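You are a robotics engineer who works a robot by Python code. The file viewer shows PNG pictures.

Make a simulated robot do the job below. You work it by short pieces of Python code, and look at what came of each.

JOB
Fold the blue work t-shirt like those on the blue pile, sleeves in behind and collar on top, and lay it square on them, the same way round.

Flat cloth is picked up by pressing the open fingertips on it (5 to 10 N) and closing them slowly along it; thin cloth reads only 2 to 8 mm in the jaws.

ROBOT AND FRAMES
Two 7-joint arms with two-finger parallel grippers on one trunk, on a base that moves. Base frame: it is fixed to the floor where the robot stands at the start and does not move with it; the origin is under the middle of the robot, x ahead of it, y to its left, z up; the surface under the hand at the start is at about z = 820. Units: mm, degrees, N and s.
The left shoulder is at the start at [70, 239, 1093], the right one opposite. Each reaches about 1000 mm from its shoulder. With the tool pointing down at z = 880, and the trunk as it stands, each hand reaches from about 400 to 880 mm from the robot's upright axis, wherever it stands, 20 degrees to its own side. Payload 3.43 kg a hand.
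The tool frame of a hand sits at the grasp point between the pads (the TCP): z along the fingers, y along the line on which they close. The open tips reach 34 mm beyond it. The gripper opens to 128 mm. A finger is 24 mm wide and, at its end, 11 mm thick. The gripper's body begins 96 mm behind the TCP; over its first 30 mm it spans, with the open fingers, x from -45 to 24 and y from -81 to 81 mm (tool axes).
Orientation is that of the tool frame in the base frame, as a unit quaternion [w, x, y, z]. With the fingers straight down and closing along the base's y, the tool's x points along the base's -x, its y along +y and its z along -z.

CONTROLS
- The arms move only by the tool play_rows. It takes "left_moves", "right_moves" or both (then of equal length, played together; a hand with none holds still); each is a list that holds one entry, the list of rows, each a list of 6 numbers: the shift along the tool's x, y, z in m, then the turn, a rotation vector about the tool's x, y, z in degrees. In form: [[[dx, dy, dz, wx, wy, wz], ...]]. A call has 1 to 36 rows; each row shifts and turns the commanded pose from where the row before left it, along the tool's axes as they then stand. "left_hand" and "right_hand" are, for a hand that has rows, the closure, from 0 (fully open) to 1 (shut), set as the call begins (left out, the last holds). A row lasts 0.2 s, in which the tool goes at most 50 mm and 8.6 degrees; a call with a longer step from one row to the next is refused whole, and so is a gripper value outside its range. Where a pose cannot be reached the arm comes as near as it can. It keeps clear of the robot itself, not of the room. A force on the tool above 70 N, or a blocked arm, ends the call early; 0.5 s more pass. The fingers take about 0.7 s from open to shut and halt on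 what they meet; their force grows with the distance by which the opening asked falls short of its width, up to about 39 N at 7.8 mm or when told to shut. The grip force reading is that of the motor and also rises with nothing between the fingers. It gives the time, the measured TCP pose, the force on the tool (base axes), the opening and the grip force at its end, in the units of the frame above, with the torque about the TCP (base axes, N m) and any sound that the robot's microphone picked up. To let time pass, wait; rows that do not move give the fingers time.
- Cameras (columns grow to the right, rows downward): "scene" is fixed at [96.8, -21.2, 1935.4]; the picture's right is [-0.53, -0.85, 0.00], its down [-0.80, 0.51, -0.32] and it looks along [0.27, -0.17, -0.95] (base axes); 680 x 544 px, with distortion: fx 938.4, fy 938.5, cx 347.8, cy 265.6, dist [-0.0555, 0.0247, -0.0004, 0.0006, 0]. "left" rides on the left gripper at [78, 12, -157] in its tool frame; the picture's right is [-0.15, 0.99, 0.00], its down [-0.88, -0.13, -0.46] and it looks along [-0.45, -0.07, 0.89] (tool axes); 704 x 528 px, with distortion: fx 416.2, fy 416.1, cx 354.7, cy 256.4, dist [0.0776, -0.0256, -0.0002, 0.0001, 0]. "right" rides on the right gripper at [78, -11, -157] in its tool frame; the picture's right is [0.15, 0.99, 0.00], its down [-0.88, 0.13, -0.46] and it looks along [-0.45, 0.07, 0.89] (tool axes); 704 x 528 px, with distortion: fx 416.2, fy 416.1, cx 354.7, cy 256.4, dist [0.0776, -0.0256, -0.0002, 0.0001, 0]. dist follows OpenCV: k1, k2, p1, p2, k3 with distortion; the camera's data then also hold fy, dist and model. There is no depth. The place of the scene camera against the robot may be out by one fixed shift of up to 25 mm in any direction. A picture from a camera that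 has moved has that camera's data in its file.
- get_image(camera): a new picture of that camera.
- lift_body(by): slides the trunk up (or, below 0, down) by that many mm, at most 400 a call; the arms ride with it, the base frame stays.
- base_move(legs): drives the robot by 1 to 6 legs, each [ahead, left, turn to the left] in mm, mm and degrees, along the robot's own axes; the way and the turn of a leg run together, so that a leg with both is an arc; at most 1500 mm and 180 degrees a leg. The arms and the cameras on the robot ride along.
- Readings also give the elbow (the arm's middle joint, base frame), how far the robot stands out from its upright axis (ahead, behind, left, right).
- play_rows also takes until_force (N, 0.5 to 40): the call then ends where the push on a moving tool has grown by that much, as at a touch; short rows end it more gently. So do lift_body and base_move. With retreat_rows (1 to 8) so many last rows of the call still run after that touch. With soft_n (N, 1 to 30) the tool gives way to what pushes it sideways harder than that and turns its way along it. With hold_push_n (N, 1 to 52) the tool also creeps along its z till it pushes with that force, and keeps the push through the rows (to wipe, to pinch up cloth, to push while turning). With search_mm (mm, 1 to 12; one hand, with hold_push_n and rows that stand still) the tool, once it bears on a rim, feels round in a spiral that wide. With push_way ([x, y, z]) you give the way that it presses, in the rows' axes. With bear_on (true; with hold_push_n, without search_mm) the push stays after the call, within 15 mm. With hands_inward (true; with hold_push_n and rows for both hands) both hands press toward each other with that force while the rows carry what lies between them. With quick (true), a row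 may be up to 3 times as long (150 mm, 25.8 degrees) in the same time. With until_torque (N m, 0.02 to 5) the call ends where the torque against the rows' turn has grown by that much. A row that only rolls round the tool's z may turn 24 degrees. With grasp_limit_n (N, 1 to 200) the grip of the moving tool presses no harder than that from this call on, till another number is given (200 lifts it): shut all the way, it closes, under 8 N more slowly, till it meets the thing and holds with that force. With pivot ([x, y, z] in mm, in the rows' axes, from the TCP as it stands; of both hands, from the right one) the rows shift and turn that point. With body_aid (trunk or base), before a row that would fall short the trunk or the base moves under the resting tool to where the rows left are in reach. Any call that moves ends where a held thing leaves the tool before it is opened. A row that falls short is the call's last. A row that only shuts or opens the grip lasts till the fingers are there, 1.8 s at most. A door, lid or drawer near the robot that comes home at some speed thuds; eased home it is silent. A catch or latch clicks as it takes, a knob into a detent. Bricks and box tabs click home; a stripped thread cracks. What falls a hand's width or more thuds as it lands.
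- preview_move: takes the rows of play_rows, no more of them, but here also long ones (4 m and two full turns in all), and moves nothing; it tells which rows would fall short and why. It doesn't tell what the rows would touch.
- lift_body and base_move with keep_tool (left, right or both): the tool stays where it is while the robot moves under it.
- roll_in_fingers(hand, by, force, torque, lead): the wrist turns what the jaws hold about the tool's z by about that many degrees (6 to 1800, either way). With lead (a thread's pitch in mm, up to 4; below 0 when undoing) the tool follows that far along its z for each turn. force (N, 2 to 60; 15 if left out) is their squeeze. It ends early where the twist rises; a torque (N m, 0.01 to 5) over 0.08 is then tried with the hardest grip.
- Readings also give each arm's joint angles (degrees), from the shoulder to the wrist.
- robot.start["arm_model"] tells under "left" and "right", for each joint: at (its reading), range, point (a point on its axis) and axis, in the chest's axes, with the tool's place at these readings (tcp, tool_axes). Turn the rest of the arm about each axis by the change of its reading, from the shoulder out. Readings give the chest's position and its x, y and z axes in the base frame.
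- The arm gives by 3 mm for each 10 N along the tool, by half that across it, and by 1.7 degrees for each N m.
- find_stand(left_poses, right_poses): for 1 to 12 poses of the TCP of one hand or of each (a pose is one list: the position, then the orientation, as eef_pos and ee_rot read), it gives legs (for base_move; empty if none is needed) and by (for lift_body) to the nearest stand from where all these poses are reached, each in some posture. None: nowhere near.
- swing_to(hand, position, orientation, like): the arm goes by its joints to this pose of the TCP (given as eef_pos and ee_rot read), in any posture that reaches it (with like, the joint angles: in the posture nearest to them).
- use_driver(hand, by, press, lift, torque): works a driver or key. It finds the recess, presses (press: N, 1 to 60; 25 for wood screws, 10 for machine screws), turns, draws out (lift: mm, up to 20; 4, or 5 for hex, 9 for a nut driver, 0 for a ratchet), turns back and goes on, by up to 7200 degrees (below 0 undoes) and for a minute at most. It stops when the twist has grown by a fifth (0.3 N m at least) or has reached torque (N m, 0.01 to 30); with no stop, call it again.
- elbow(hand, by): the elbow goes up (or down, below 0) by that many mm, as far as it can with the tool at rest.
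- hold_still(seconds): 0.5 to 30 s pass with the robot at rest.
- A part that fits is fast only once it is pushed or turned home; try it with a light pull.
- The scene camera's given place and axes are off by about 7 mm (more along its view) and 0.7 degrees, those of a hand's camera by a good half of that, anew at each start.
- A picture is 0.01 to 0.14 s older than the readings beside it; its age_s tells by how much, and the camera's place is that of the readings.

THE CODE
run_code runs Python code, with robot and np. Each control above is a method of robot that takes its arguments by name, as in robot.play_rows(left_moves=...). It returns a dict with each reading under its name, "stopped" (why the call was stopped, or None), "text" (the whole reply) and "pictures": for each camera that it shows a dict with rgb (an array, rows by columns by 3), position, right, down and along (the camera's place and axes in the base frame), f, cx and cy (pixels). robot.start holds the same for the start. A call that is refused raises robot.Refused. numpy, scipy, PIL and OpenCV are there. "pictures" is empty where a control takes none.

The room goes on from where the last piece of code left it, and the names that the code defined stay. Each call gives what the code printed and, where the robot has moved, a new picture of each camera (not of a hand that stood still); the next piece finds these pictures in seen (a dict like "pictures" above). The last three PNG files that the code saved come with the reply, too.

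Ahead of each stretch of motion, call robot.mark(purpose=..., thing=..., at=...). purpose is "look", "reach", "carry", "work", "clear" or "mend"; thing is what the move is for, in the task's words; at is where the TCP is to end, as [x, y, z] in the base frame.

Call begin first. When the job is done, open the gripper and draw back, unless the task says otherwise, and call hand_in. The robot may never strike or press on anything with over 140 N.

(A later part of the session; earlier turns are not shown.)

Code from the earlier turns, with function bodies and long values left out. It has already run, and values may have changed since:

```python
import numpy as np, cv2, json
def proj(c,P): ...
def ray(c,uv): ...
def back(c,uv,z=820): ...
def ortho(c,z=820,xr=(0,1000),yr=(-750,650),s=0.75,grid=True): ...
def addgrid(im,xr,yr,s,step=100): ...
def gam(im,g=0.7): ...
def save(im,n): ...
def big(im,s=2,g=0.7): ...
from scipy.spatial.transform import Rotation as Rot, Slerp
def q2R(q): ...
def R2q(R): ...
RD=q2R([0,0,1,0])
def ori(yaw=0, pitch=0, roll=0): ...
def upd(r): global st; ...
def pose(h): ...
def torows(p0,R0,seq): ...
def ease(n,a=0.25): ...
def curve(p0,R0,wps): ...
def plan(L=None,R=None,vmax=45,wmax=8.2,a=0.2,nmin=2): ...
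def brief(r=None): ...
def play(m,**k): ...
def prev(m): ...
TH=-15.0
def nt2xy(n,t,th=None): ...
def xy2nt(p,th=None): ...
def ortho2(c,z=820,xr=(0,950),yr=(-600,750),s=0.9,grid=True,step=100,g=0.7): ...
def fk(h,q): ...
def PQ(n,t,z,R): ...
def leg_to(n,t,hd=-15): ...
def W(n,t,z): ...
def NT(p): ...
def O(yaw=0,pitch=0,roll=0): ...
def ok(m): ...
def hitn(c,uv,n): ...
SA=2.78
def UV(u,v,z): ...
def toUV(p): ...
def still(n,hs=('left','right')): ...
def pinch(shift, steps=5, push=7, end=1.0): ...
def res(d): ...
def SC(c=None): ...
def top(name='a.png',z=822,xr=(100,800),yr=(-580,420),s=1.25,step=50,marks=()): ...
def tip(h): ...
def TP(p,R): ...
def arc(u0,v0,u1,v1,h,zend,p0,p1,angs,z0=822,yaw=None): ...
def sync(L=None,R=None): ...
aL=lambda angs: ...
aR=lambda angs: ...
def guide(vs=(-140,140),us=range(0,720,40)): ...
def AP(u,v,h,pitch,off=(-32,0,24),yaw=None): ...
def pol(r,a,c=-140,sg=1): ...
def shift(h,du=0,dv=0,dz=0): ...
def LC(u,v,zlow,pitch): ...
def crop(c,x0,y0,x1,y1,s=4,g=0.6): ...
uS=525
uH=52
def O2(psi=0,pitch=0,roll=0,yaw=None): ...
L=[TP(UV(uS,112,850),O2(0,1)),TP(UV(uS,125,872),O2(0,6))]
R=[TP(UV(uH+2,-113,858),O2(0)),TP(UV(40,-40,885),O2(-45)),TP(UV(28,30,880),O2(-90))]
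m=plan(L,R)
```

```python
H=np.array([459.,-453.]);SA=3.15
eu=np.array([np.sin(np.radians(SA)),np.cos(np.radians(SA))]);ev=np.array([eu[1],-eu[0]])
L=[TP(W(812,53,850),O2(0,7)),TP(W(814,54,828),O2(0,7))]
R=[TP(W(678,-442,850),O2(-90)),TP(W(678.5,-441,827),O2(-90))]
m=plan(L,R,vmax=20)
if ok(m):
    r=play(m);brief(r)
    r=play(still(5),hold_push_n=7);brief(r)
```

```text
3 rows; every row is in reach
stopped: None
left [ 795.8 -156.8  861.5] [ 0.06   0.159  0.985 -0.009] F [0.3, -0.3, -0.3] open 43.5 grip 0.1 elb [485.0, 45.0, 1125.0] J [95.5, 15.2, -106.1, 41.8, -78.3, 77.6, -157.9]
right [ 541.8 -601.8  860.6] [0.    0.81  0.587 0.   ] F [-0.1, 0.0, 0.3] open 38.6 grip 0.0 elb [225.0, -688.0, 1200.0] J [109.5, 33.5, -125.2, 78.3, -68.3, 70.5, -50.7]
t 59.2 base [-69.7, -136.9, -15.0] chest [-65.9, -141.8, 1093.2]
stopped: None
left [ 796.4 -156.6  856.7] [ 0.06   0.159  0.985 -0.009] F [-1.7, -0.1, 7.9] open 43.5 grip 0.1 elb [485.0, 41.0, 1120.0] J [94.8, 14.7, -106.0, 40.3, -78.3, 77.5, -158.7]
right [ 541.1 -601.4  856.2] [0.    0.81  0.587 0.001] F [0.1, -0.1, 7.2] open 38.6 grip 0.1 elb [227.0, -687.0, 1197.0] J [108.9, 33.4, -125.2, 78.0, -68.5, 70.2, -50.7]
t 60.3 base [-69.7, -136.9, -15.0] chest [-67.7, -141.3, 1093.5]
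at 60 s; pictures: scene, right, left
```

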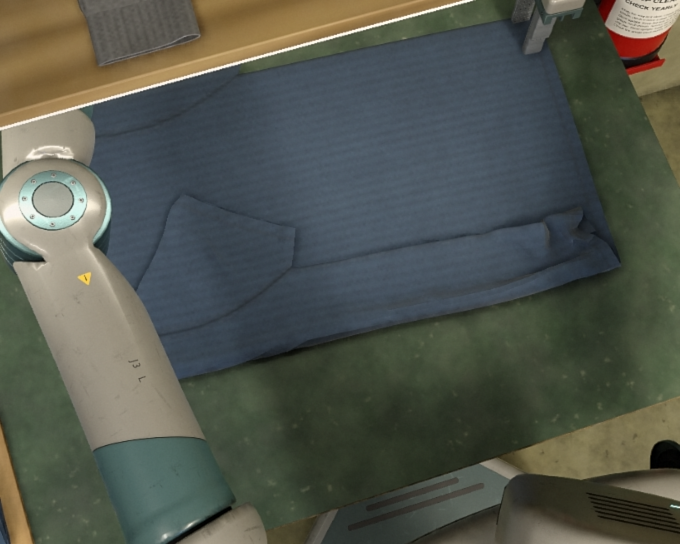

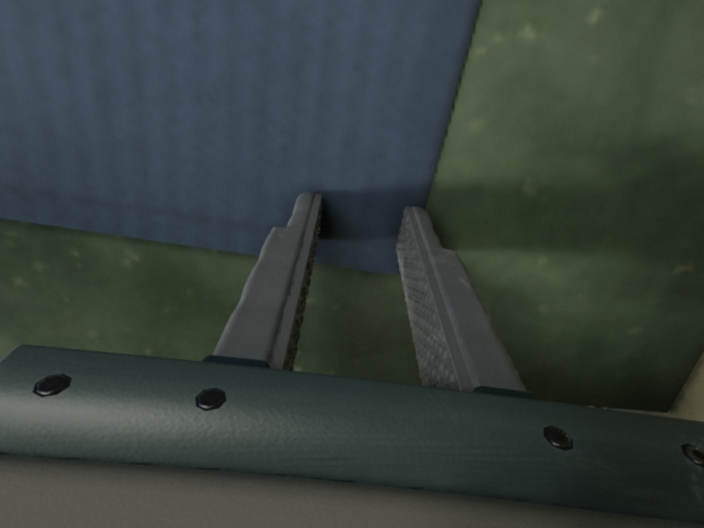

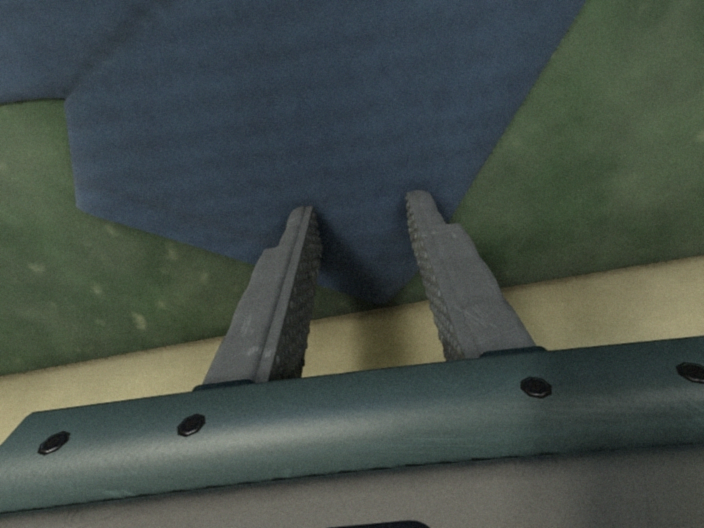

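```python
robot.mark(purpose='work',thing='pinch up the far sleeve and hem of the blue work t-shirt',at=list(map(float,W(814,54,856))))
pinch({'left':0,'right':-0.5},steps=4);brief()
print(toUV(tip('left')),toUV(tip('right')))
```

```text
1 61.1 None [(32.1, 1.6, [-1.4, -0.1, 6.6], 856.8), (28.4, 0.1, [2.7, -0.8, 6.6], 856.3)]
2 62.3 None [(21.1, 0.2, [-1.3, -0.3, 7.6], 856.8), (18.1, 0.1, [2.7, -0.6, 5.9], 856.3)]
3 63.5 None [(10.3, 0.0, [0.5, -0.7, 5.7], 856.8), (8.9, 1.7, [2.8, -0.4, 7.1], 856.3)]
4 64.5 None [(4.1, 12.9, [-1.9, -1.2, 7.1], 856.7), (4.3, 26.3, [2.9, -0.9, 7.1], 856.3)]
left [ 796.7 -156.9  856.7] [ 0.058  0.157  0.986 -0.011] F [-1.9, -1.2, 7.1] open 4.1 grip 12.9 elb [485.0, 41.0, 1120.0] J [94.8, 14.6, -105.8, 40.0, -78.2, 77.6, -158.8]
right [ 526.3 -596.2  856.3] [0.    0.811 0.586 0.002] F [2.9, -0.9, 7.1] open 4.3 grip 26.3 elb [217.0, -695.0, 1201.0] J [110.0, 35.0, -125.5, 82.3, -69.5, 69.4, -48.0]
t 64.5 base [-69.7, -136.9, -15.0] chest [-67.4, -141.5, 1093.3]
[526.06237415 326.74093956] [ 24.61326861 202.71426975]
at 65 s; pictures: scene, right, left
```

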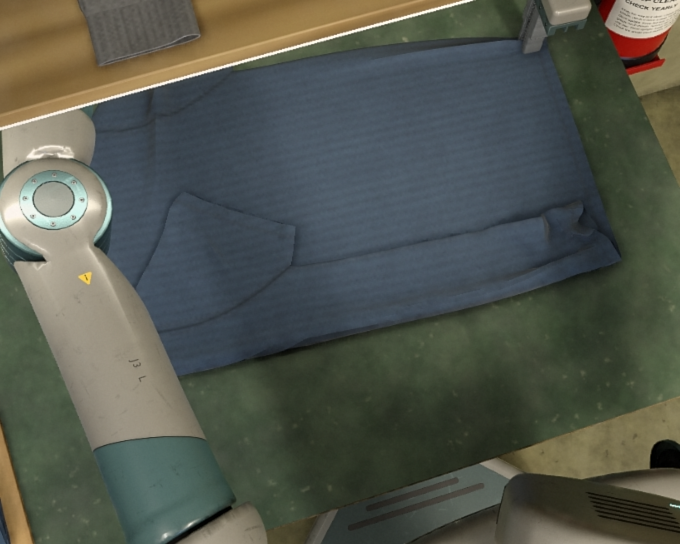

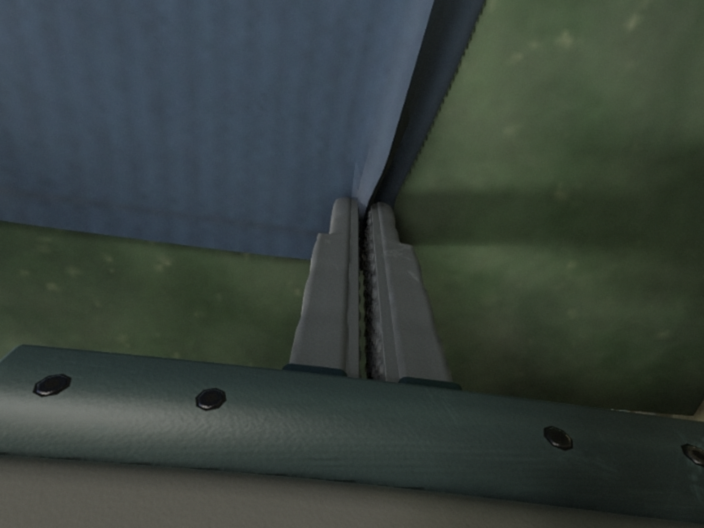

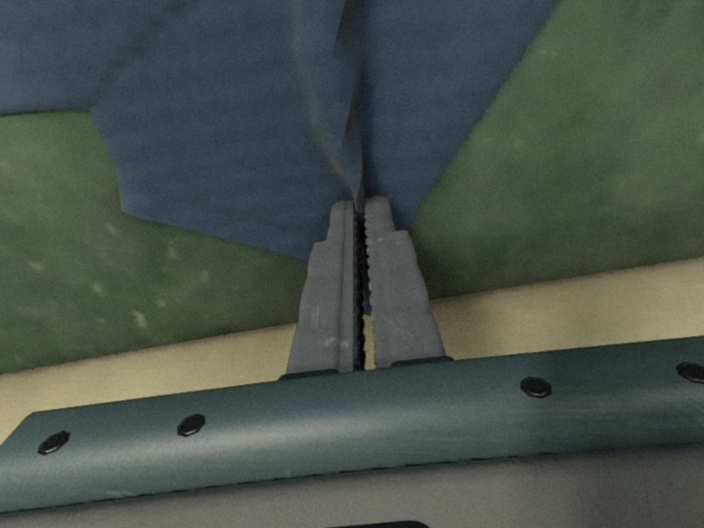

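```python
uL=526.;uR=24.6;VF=146
def AP2(u,v,h,R,off): return (UV(u,v,822+h)-R.apply(off),R)
fL=lambda r,a,p:AP2(uL,*pol(r,a,VF,-1),O2(0,p),(32,0,24))
fR=lambda r,a,p:AP2(uR,*pol(r,a,VF,-1),O2(-90,p),(0,0,34))
L=[fL(143,20,13),fL(134,42,20),fL(129,66,28),fL(126,90,36)]
R=[fR(55,20,5),fR(53,42,11),fR(51,66,17),fR(50,90,24)]
m=plan(L,R,vmax=26,wmax=4)
if ok(m):
    robot.mark(purpose='work',thing='fold the far side and sleeve of the blue work t-shirt in',at=list(map(float,fL(128,170,65)[0])))
    r=play(m);brief(r)
    lg=leg_to(-150,-280);print(lg)
    r=upd(robot.base_move(legs=[lg],keep_tool='both'));brief(r)
```

```text
11 rows; every row is in reach
stopped: None
left [ 639.1 -106.   981.4] [ 0.308  0.15   0.938 -0.046] F [2.3, -2.8, -0.7] open 4.1 grip 12.6 elb [421.0, 263.0, 1223.0] J [115.3, 44.0, -110.8, 115.3, -110.3, 66.7, -106.2]
right [ 458.8 -573.8  899.4] [0.168 0.792 0.575 0.12 ] F [0.9, 0.1, 0.0] open 4.3 grip 25.9 elb [121.0, -757.0, 1214.0] J [117.3, 49.4, -122.6, 118.1, -103.7, 64.0, -15.7]
t 67.3 base [-69.7, -136.9, -15.0] chest [-66.9, -141.2, 1092.4]
[-118.10729718218703, -129.72506693738083, 0.0]
stopped: None
left [ 638.3 -103.8  981.6] [ 0.307  0.149  0.939 -0.046] F [1.2, -3.3, -0.6] open 4.1 grip 12.6 elb [270.0, 187.0, 1193.1] J [110.9, 47.3, -110.6, 88.3, -99.9, 56.9, -137.4]
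right [ 459.3 -573.3  899.4] [0.168 0.791 0.576 0.12 ] F [0.1, -0.6, 0.0] open 4.3 grip 26.3 elb [109.0, -743.0, 1214.0] J [110.1, 26.9, -117.7, 92.6, -96.2, 62.2, -18.7]
t 72.0 base [-219.8, -235.0, -15.0] chest [-214.3, -237.1, 1092.3]
at 72 s; pictures: scene, right, left
```

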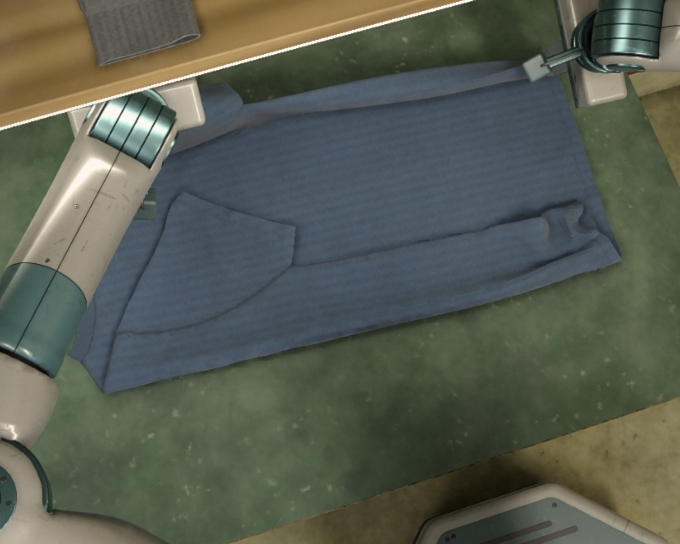

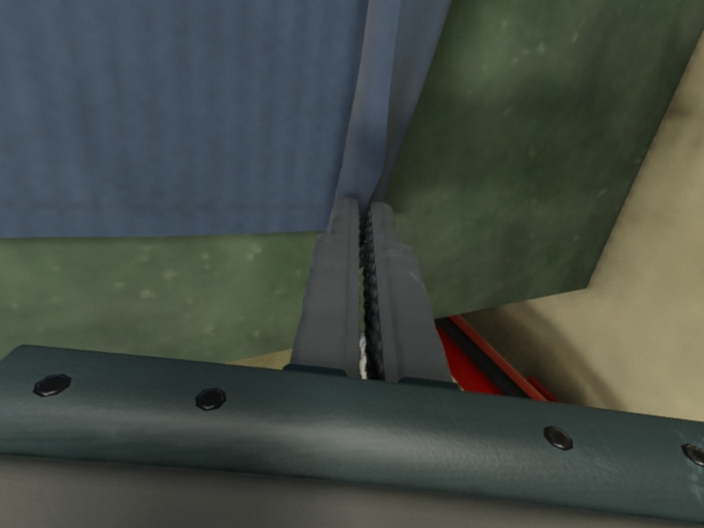

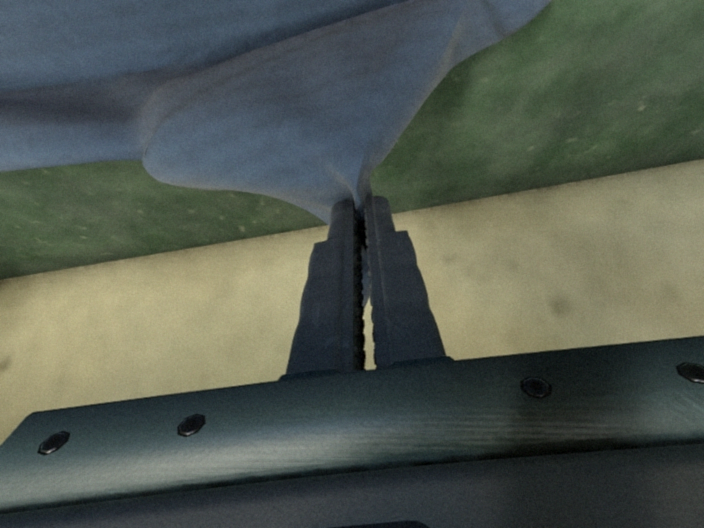

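```python
L=[fL(126,112,44),fL(126,134,53),fL(127,153,61),fL(128,166,66)]
R=[fR(49,110,31),fR(49,128,37),fR(49,142,42),fR(50,152,45)]
m=plan(L,R,vmax=24,wmax=4)
if ok(m):
    r=play(m,left_hand=1,right_hand=1);brief(r)
```

```text
10 rows; every row is in reach
stopped: None
left [502.7 -61.7 891.9] [ 0.538  0.132  0.828 -0.087] F [2.6, -4.9, -0.5] open 3.8 grip 12.8 elb [147.0, 308.0, 956.0] J [40.8, 65.7, -48.5, 128.6, -163.9, 58.9, -115.4]
right [ 407.3 -557.9  869.5] [0.31  0.749 0.541 0.224] F [0.9, -0.5, 0.0] open 4.1 grip 25.8 elb [96.0, -767.0, 1193.0] J [107.8, 30.5, -122.9, 117.2, -136.2, 67.4, 17.3]
t 76.7 base [-219.8, -234.9, -15.0] chest [-215.2, -236.5, 1092.4]
at 77 s; pictures: scene, right, left
```

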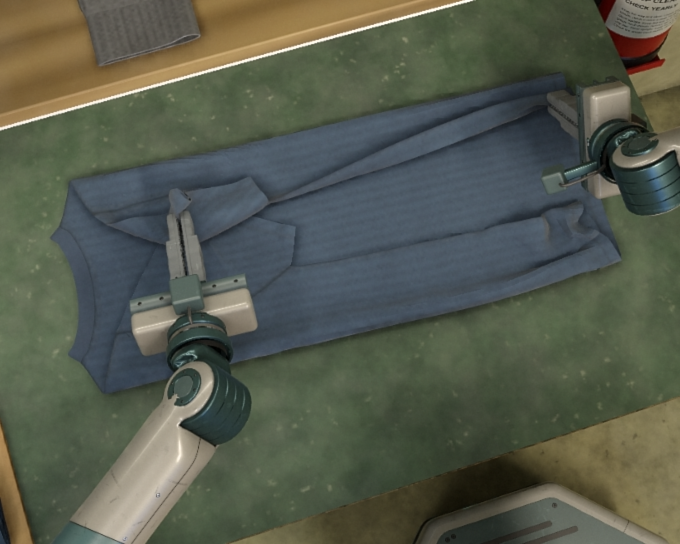

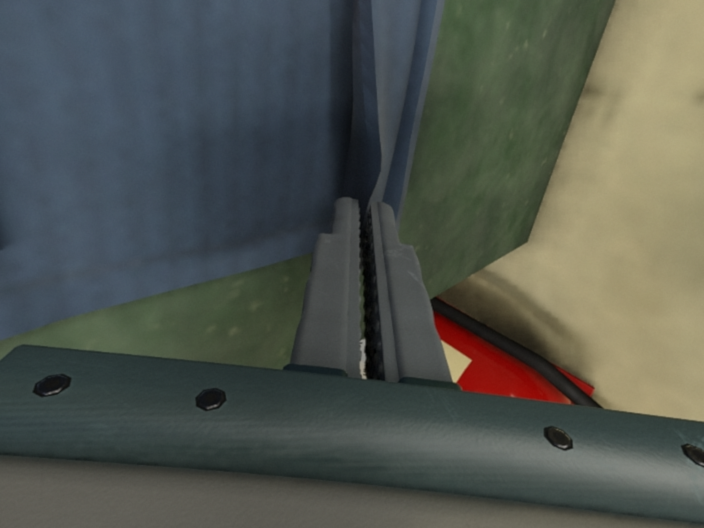

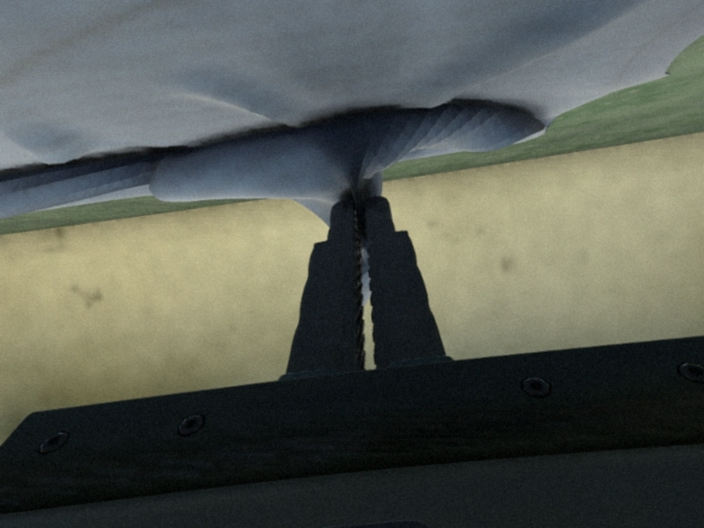

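```python
top(marks=guide((-132,146)))
save(ortho2(seen['right'],825,(450,750),(-560,-200),3,step=50),'c.png')
```

```text
at 77 s; pictures: a.png, c.png
```

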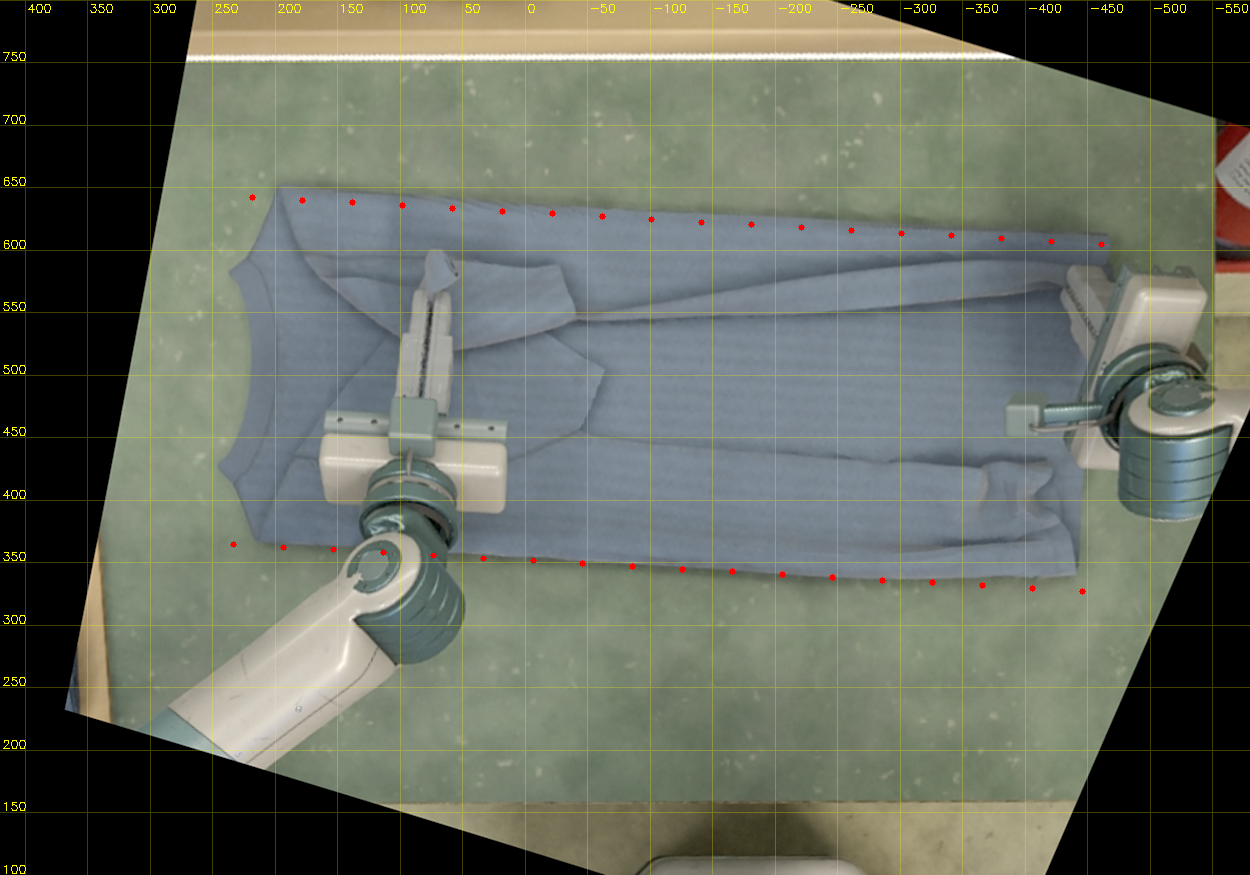

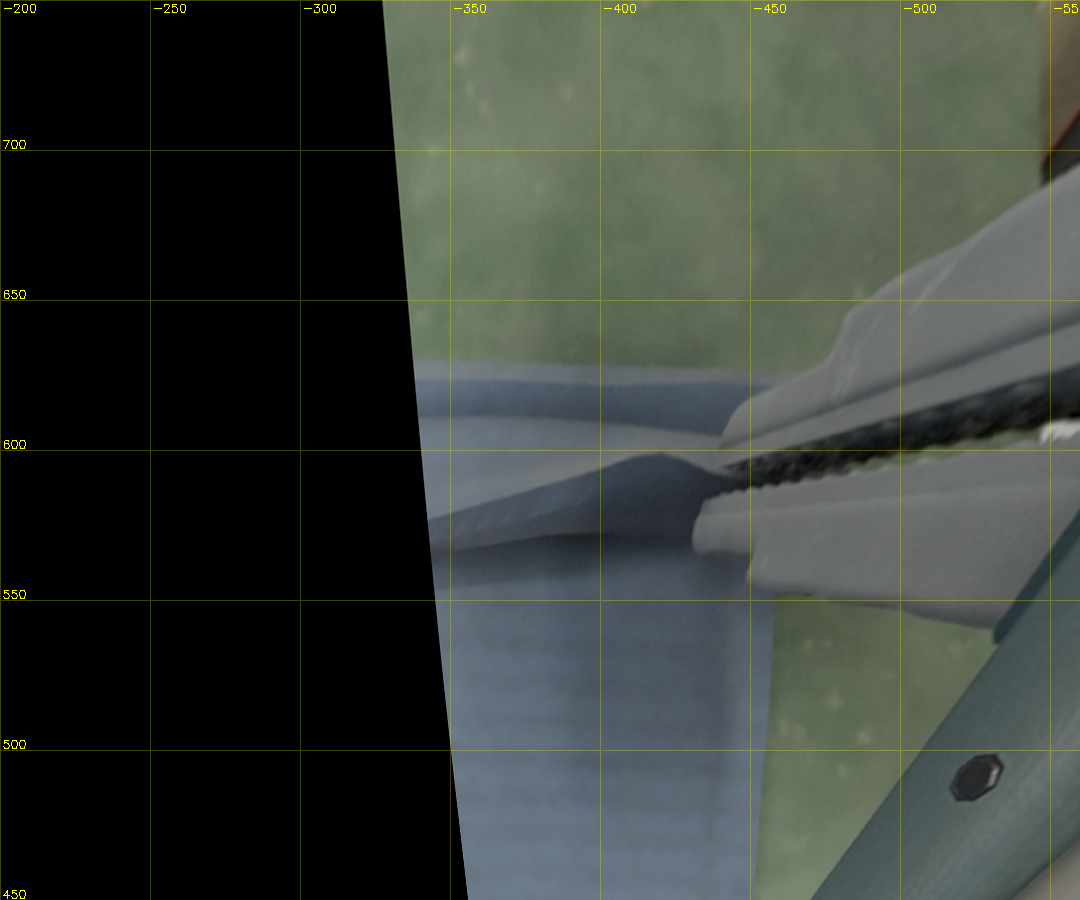

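```python
print(toUV(tip('left')),tip('left')[2],toUV(tip('right')),tip('right')[2])
L=[TP(UV(uL,20,858),O2(0,60)),TP(UV(uL,-30,850),O2(0,48)),TP(UV(uL,-85,862),O2(0,32))]
R=[TP(UV(uR,85,843),O2(-90,45)),TP(UV(uR,55,848),O2(-90,42)),TP(UV(uR,20,875),O2(-90,30))]
m=plan(L,R,vmax=22,wmax=5)
if ok(m):
    robot.mark(purpose='clear',thing='far flap of the blue work t-shirt',at=list(map(float,L[-1][0])))
    r=play(m,left_hand=0.86,right_hand=0.86);brief(r)
```

```text
[525.0065213   44.78061374] 878.0964598743426 [ 23.76203144 101.65498878] 845.4471857818029
8 rows; every row is in reach
stopped: None
left [392.1 -24.3 890.9] [ 0.273  0.15   0.949 -0.043] F [1.4, -2.4, 0.0] open 17.8 grip 0.1 elb [153.0, 323.0, 1016.0] J [55.1, 70.6, -48.7, 135.3, -119.0, 85.0, -125.0]
right [ 336.5 -534.1  904.6] [0.21  0.781 0.568 0.151] F [0.1, -0.8, -0.1] open 18.1 grip 0.1 elb [72.0, -772.0, 1239.0] J [115.2, 32.3, -119.3, 122.4, -112.0, 67.8, 8.6]
t 79.3 base [-219.8, -235.0, -15.0] chest [-215.5, -236.3, 1093.0]
at 79 s; pictures: scene, right, left
```

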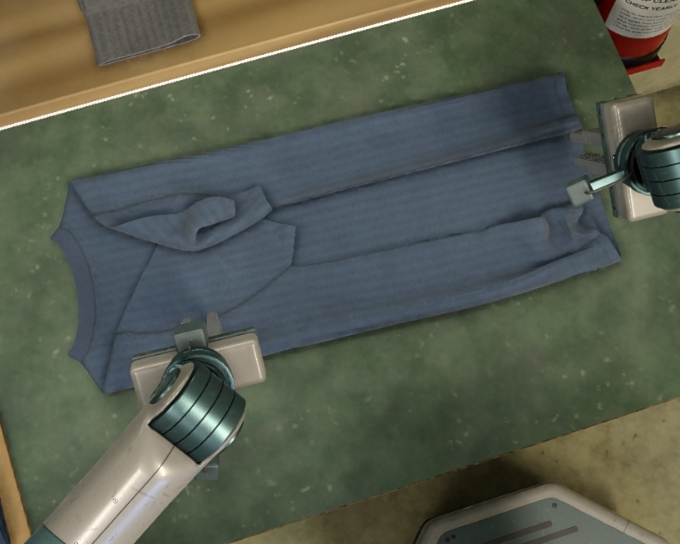

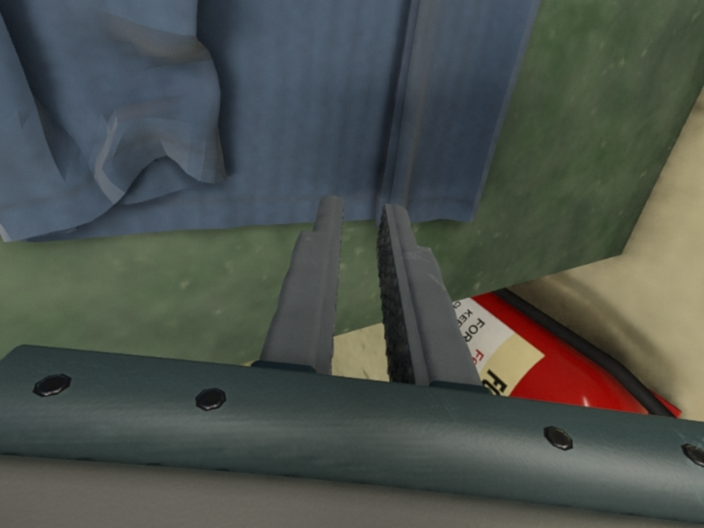

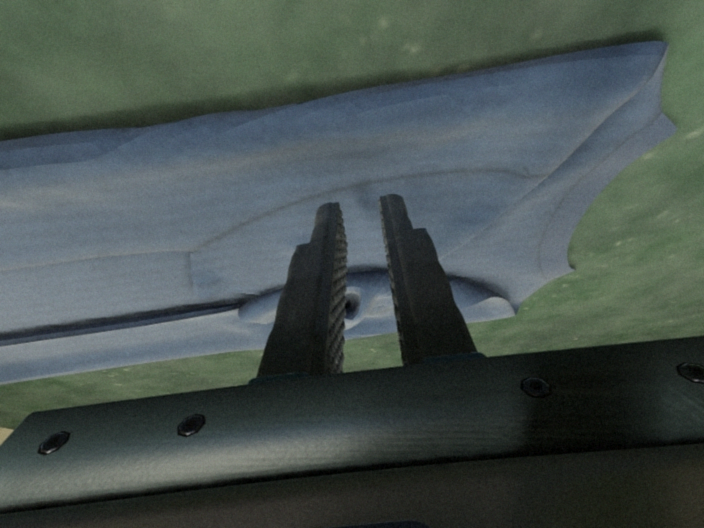

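```python
top(marks=guide((-132,146)))
save(crop(seen['scene'],50,140,330,330,5),'b.png');save(big(seen['right']['rgb'],2,0.6),'c.png')
```

```text
at 79 s; pictures: a.png, b.png, c.png
```

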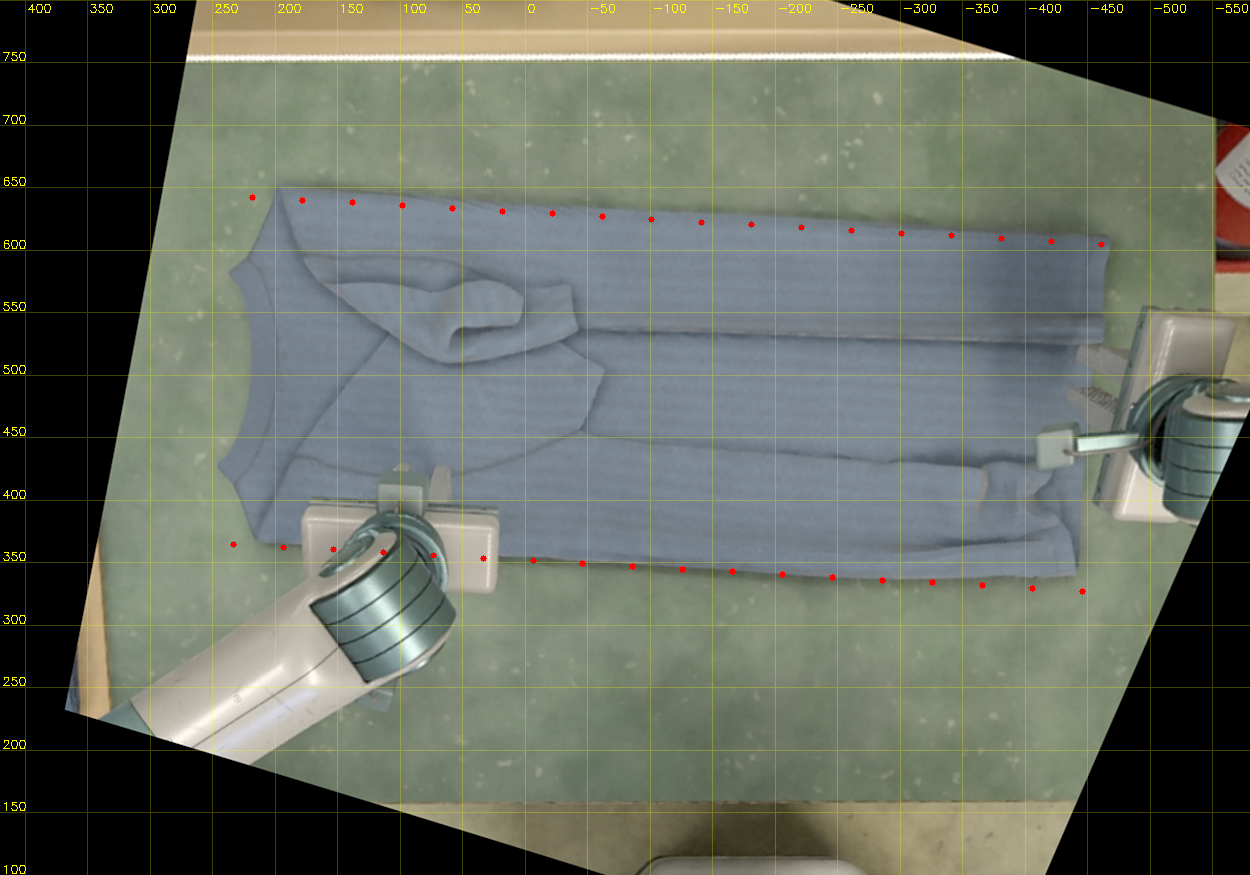

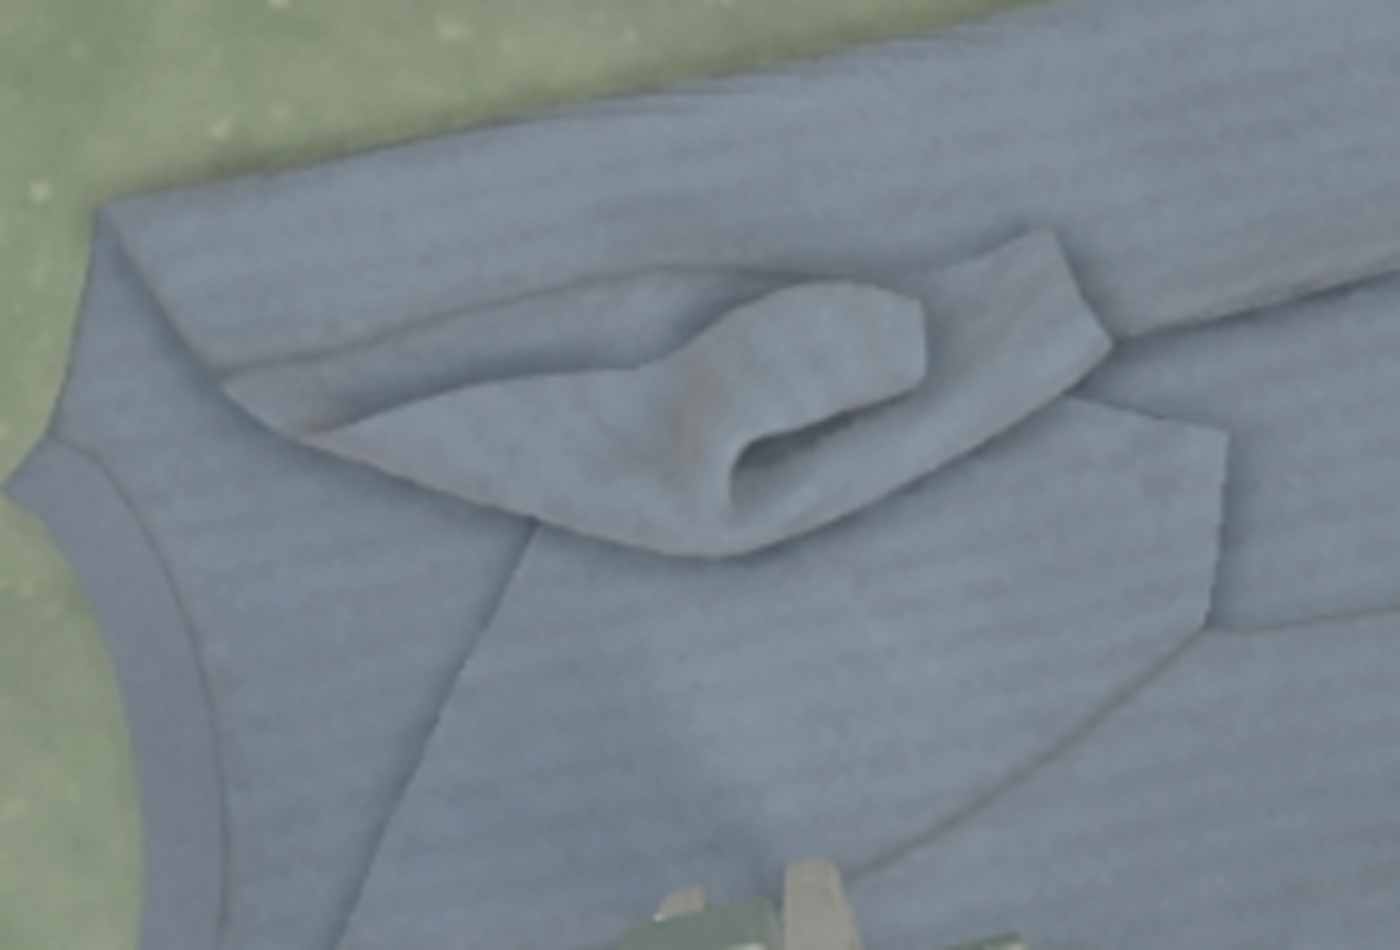

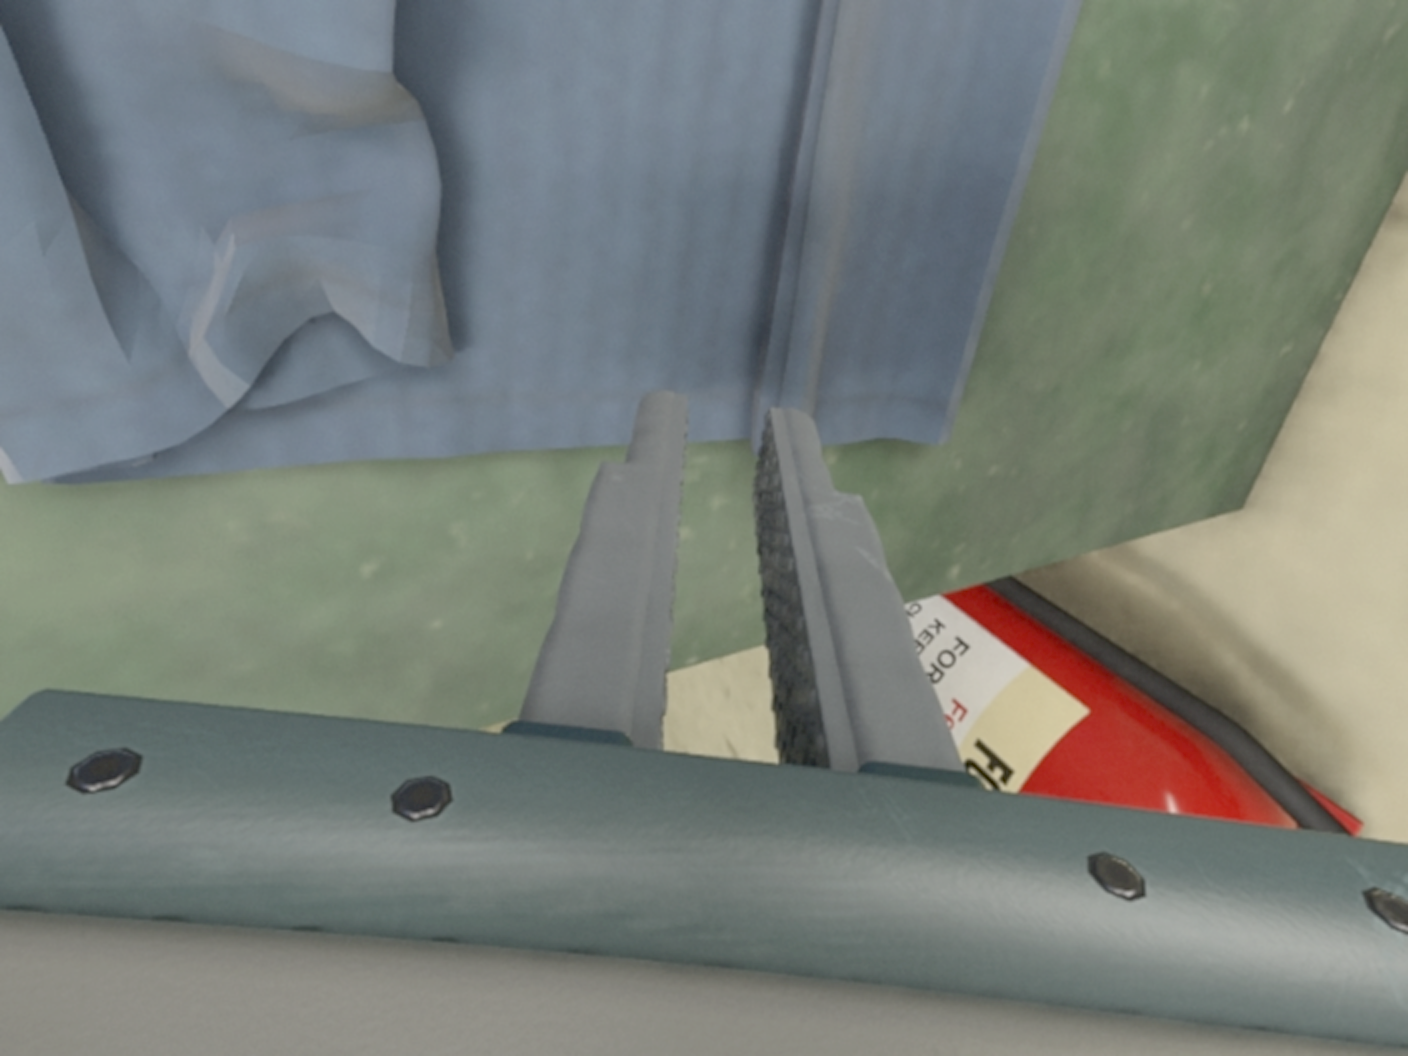

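```python
L=[TP(W(480,66,885),O2(0,20)),TP(W(585,58,878),O2(0,4)),TP(W(598,57,850),O2(0,0)),TP(W(596,57,831),O2(0,0))]
R=[TP(W(420,-420,890),O2(-130,12)),TP(W(366,-402,880),O2(-180,0))]
m=plan(L,R,vmax=36,wmax=8)
if ok(m):
    robot.mark(purpose='mend',thing='doubled-back far sleeve end of the blue work t-shirt',at=list(map(float,L[-1][0])))
    r=play(m,left_hand=0.8,right_hand=0.66);brief(r)
    L=[TP(W(570,58,831),O2(0,0)),TP(W(505,62,832),O2(0,0))]
    r=play(plan(L,None,vmax=16));brief(r)
```

```text
14 rows; every row is in reach
stopped: None
left [ 590.4 -100.7  864.5] [0.    0.161 0.987 0.001] F [0.3, -0.2, 0.3] open 25.9 grip 0.1 elb [319.0, 101.0, 1053.0] J [82.3, 35.5, -71.5, 65.4, -101.9, 99.8, -155.9]
right [ 248.7 -483.8  913.5] [-0.001  0.988 -0.156  0.   ] F [0.7, -0.5, -0.1] open 43.2 grip 0.1 elb [77.0, -762.0, 1248.0] J [116.0, 30.8, -113.5, 117.5, -74.2, 71.8, 82.7]
t 83.1 base [-219.8, -235.0, -15.0] chest [-214.4, -237.2, 1091.5]
stopped: None
left [503.2 -70.4 865.8] [0.    0.156 0.988 0.001] F [0.3, -0.3, -0.1] open 25.9 grip 0.0 elb [283.0, 183.0, 1041.0] J [78.6, 47.2, -69.7, 89.8, -98.2, 101.6, -142.8]
right [ 249.  -482.8  913.8] [-0.001  0.988 -0.156  0.   ] F [0.4, -0.3, -0.1] open 43.2 grip 0.0 elb [78.0, -761.0, 1248.0] J [115.9, 30.7, -113.5, 117.3, -74.2, 71.8, 82.7]
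t 85.0 base [-219.8, -235.0, -15.0] chest [-214.7, -236.8, 1091.5]
at 85 s; pictures: scene, right, left
```

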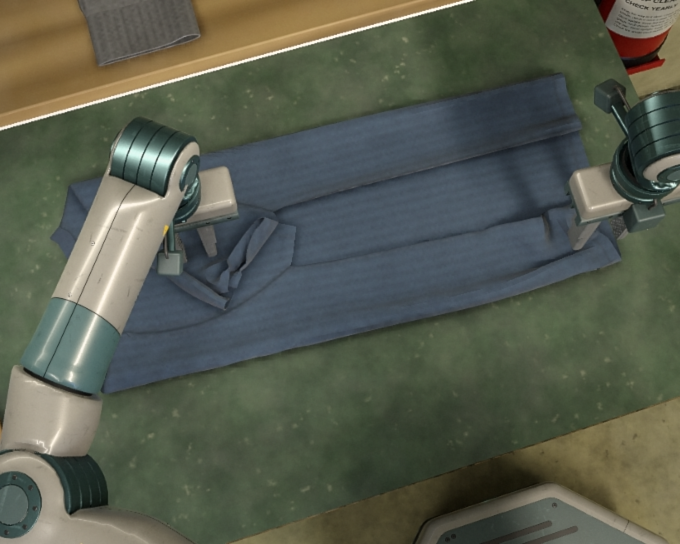

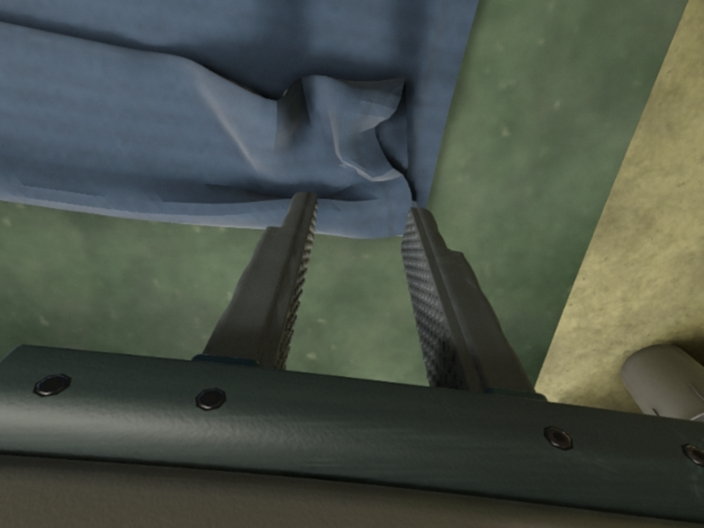

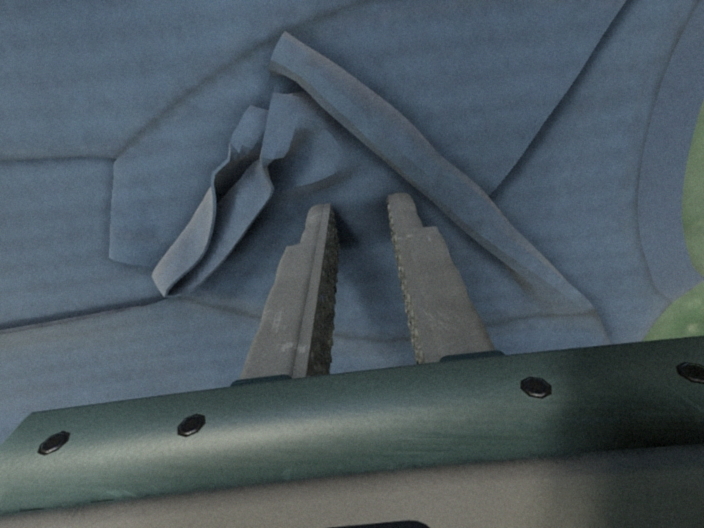

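```python
L=[TP(W(480,54,831),O2(0,0)),TP(W(418,54,831),O2(0,0))]
robot.mark(purpose='work',thing='smooth out the far sleeve of the blue work t-shirt',at=list(map(float,L[-1][0])))
r=play(plan(L,None,vmax=15),left_hand=0.56);brief(r)
```

```text
stopped: None
left [418.3 -57.  865.9] [0.    0.156 0.988 0.   ] F [0.4, -0.4, 0.2] open 55.9 grip 0.1 elb [251.0, 232.0, 1037.0] J [75.8, 54.8, -68.2, 108.4, -94.9, 102.0, -131.8]
right [ 249.  -482.8  913.8] [-0.001  0.988 -0.156  0.   ] F [0.4, -0.3, 0.1] open 43.2 grip 0.0 elb [78.0, -761.0, 1248.0] J [115.9, 30.7, -113.5, 117.3, -74.2, 71.8, 82.7]
t 87.5 base [-219.8, -235.0, -15.0] chest [-214.9, -236.7, 1091.5]
at 88 s; pictures: scene, left
```

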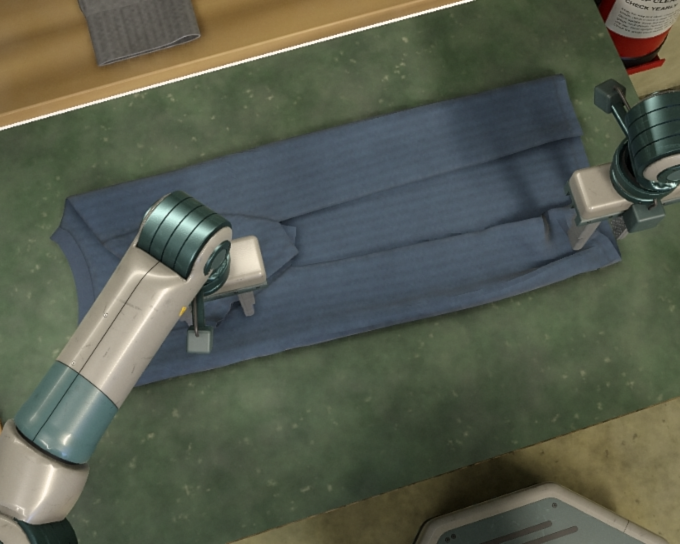

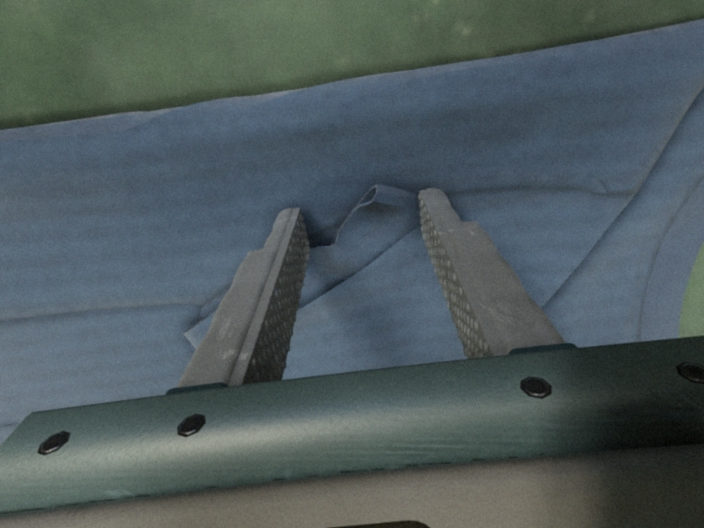

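```python
L=[TP(W(418,52,865),O2(0,0)),TP(W(470,-40,900),O2(0,0)),TP(W(540,-260,895),O2(0,0))]
m=plan(L,None)
if ok(m):
    robot.mark(purpose='reach',thing='hem of the blue work t-shirt',at=list(map(float,W(588,-425,858))))
    r=play(m,left_hand=0.66);brief(r)
```

```text
13 rows; every row is in reach
stopped: None
left [ 453.  -389.8  929.3] [-0.001  0.16   0.987 -0.001] F [0.5, -0.3, -0.1] open 42.7 grip 0.1 elb [335.0, -74.0, 1114.0] J [92.3, 12.1, -81.3, 73.0, -90.6, 99.3, -122.7]
right [ 248.7 -483.9  913.6] [-0.002  0.988 -0.156  0.   ] F [-0.1, -0.2, 0.0] open 43.2 grip 0.1 elb [78.0, -761.0, 1248.0] J [115.9, 30.7, -113.5, 117.4, -74.3, 71.8, 82.8]
t 91.5 base [-219.8, -235.0, -15.0] chest [-214.6, -238.2, 1092.0]
at 91 s; pictures: scene, left
```

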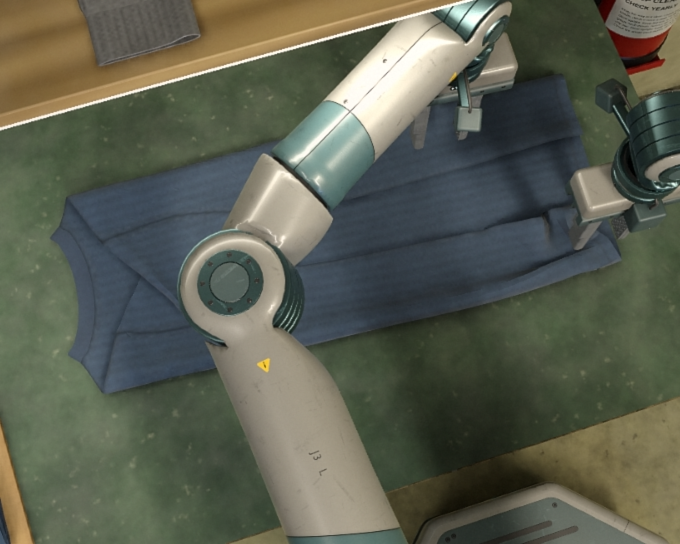

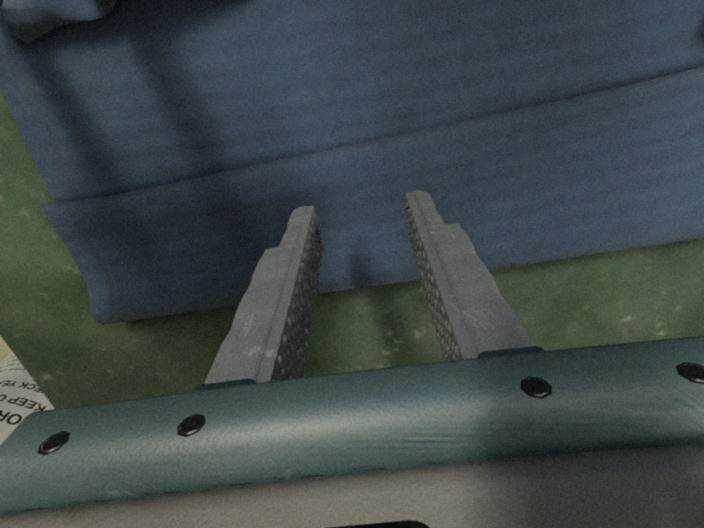

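```python
top(marks=guide((-132,146)))
save(crop(seen['scene'],40,160,330,410,4.5),'b.png')
```

```text
at 91 s; pictures: a.png, b.png
```

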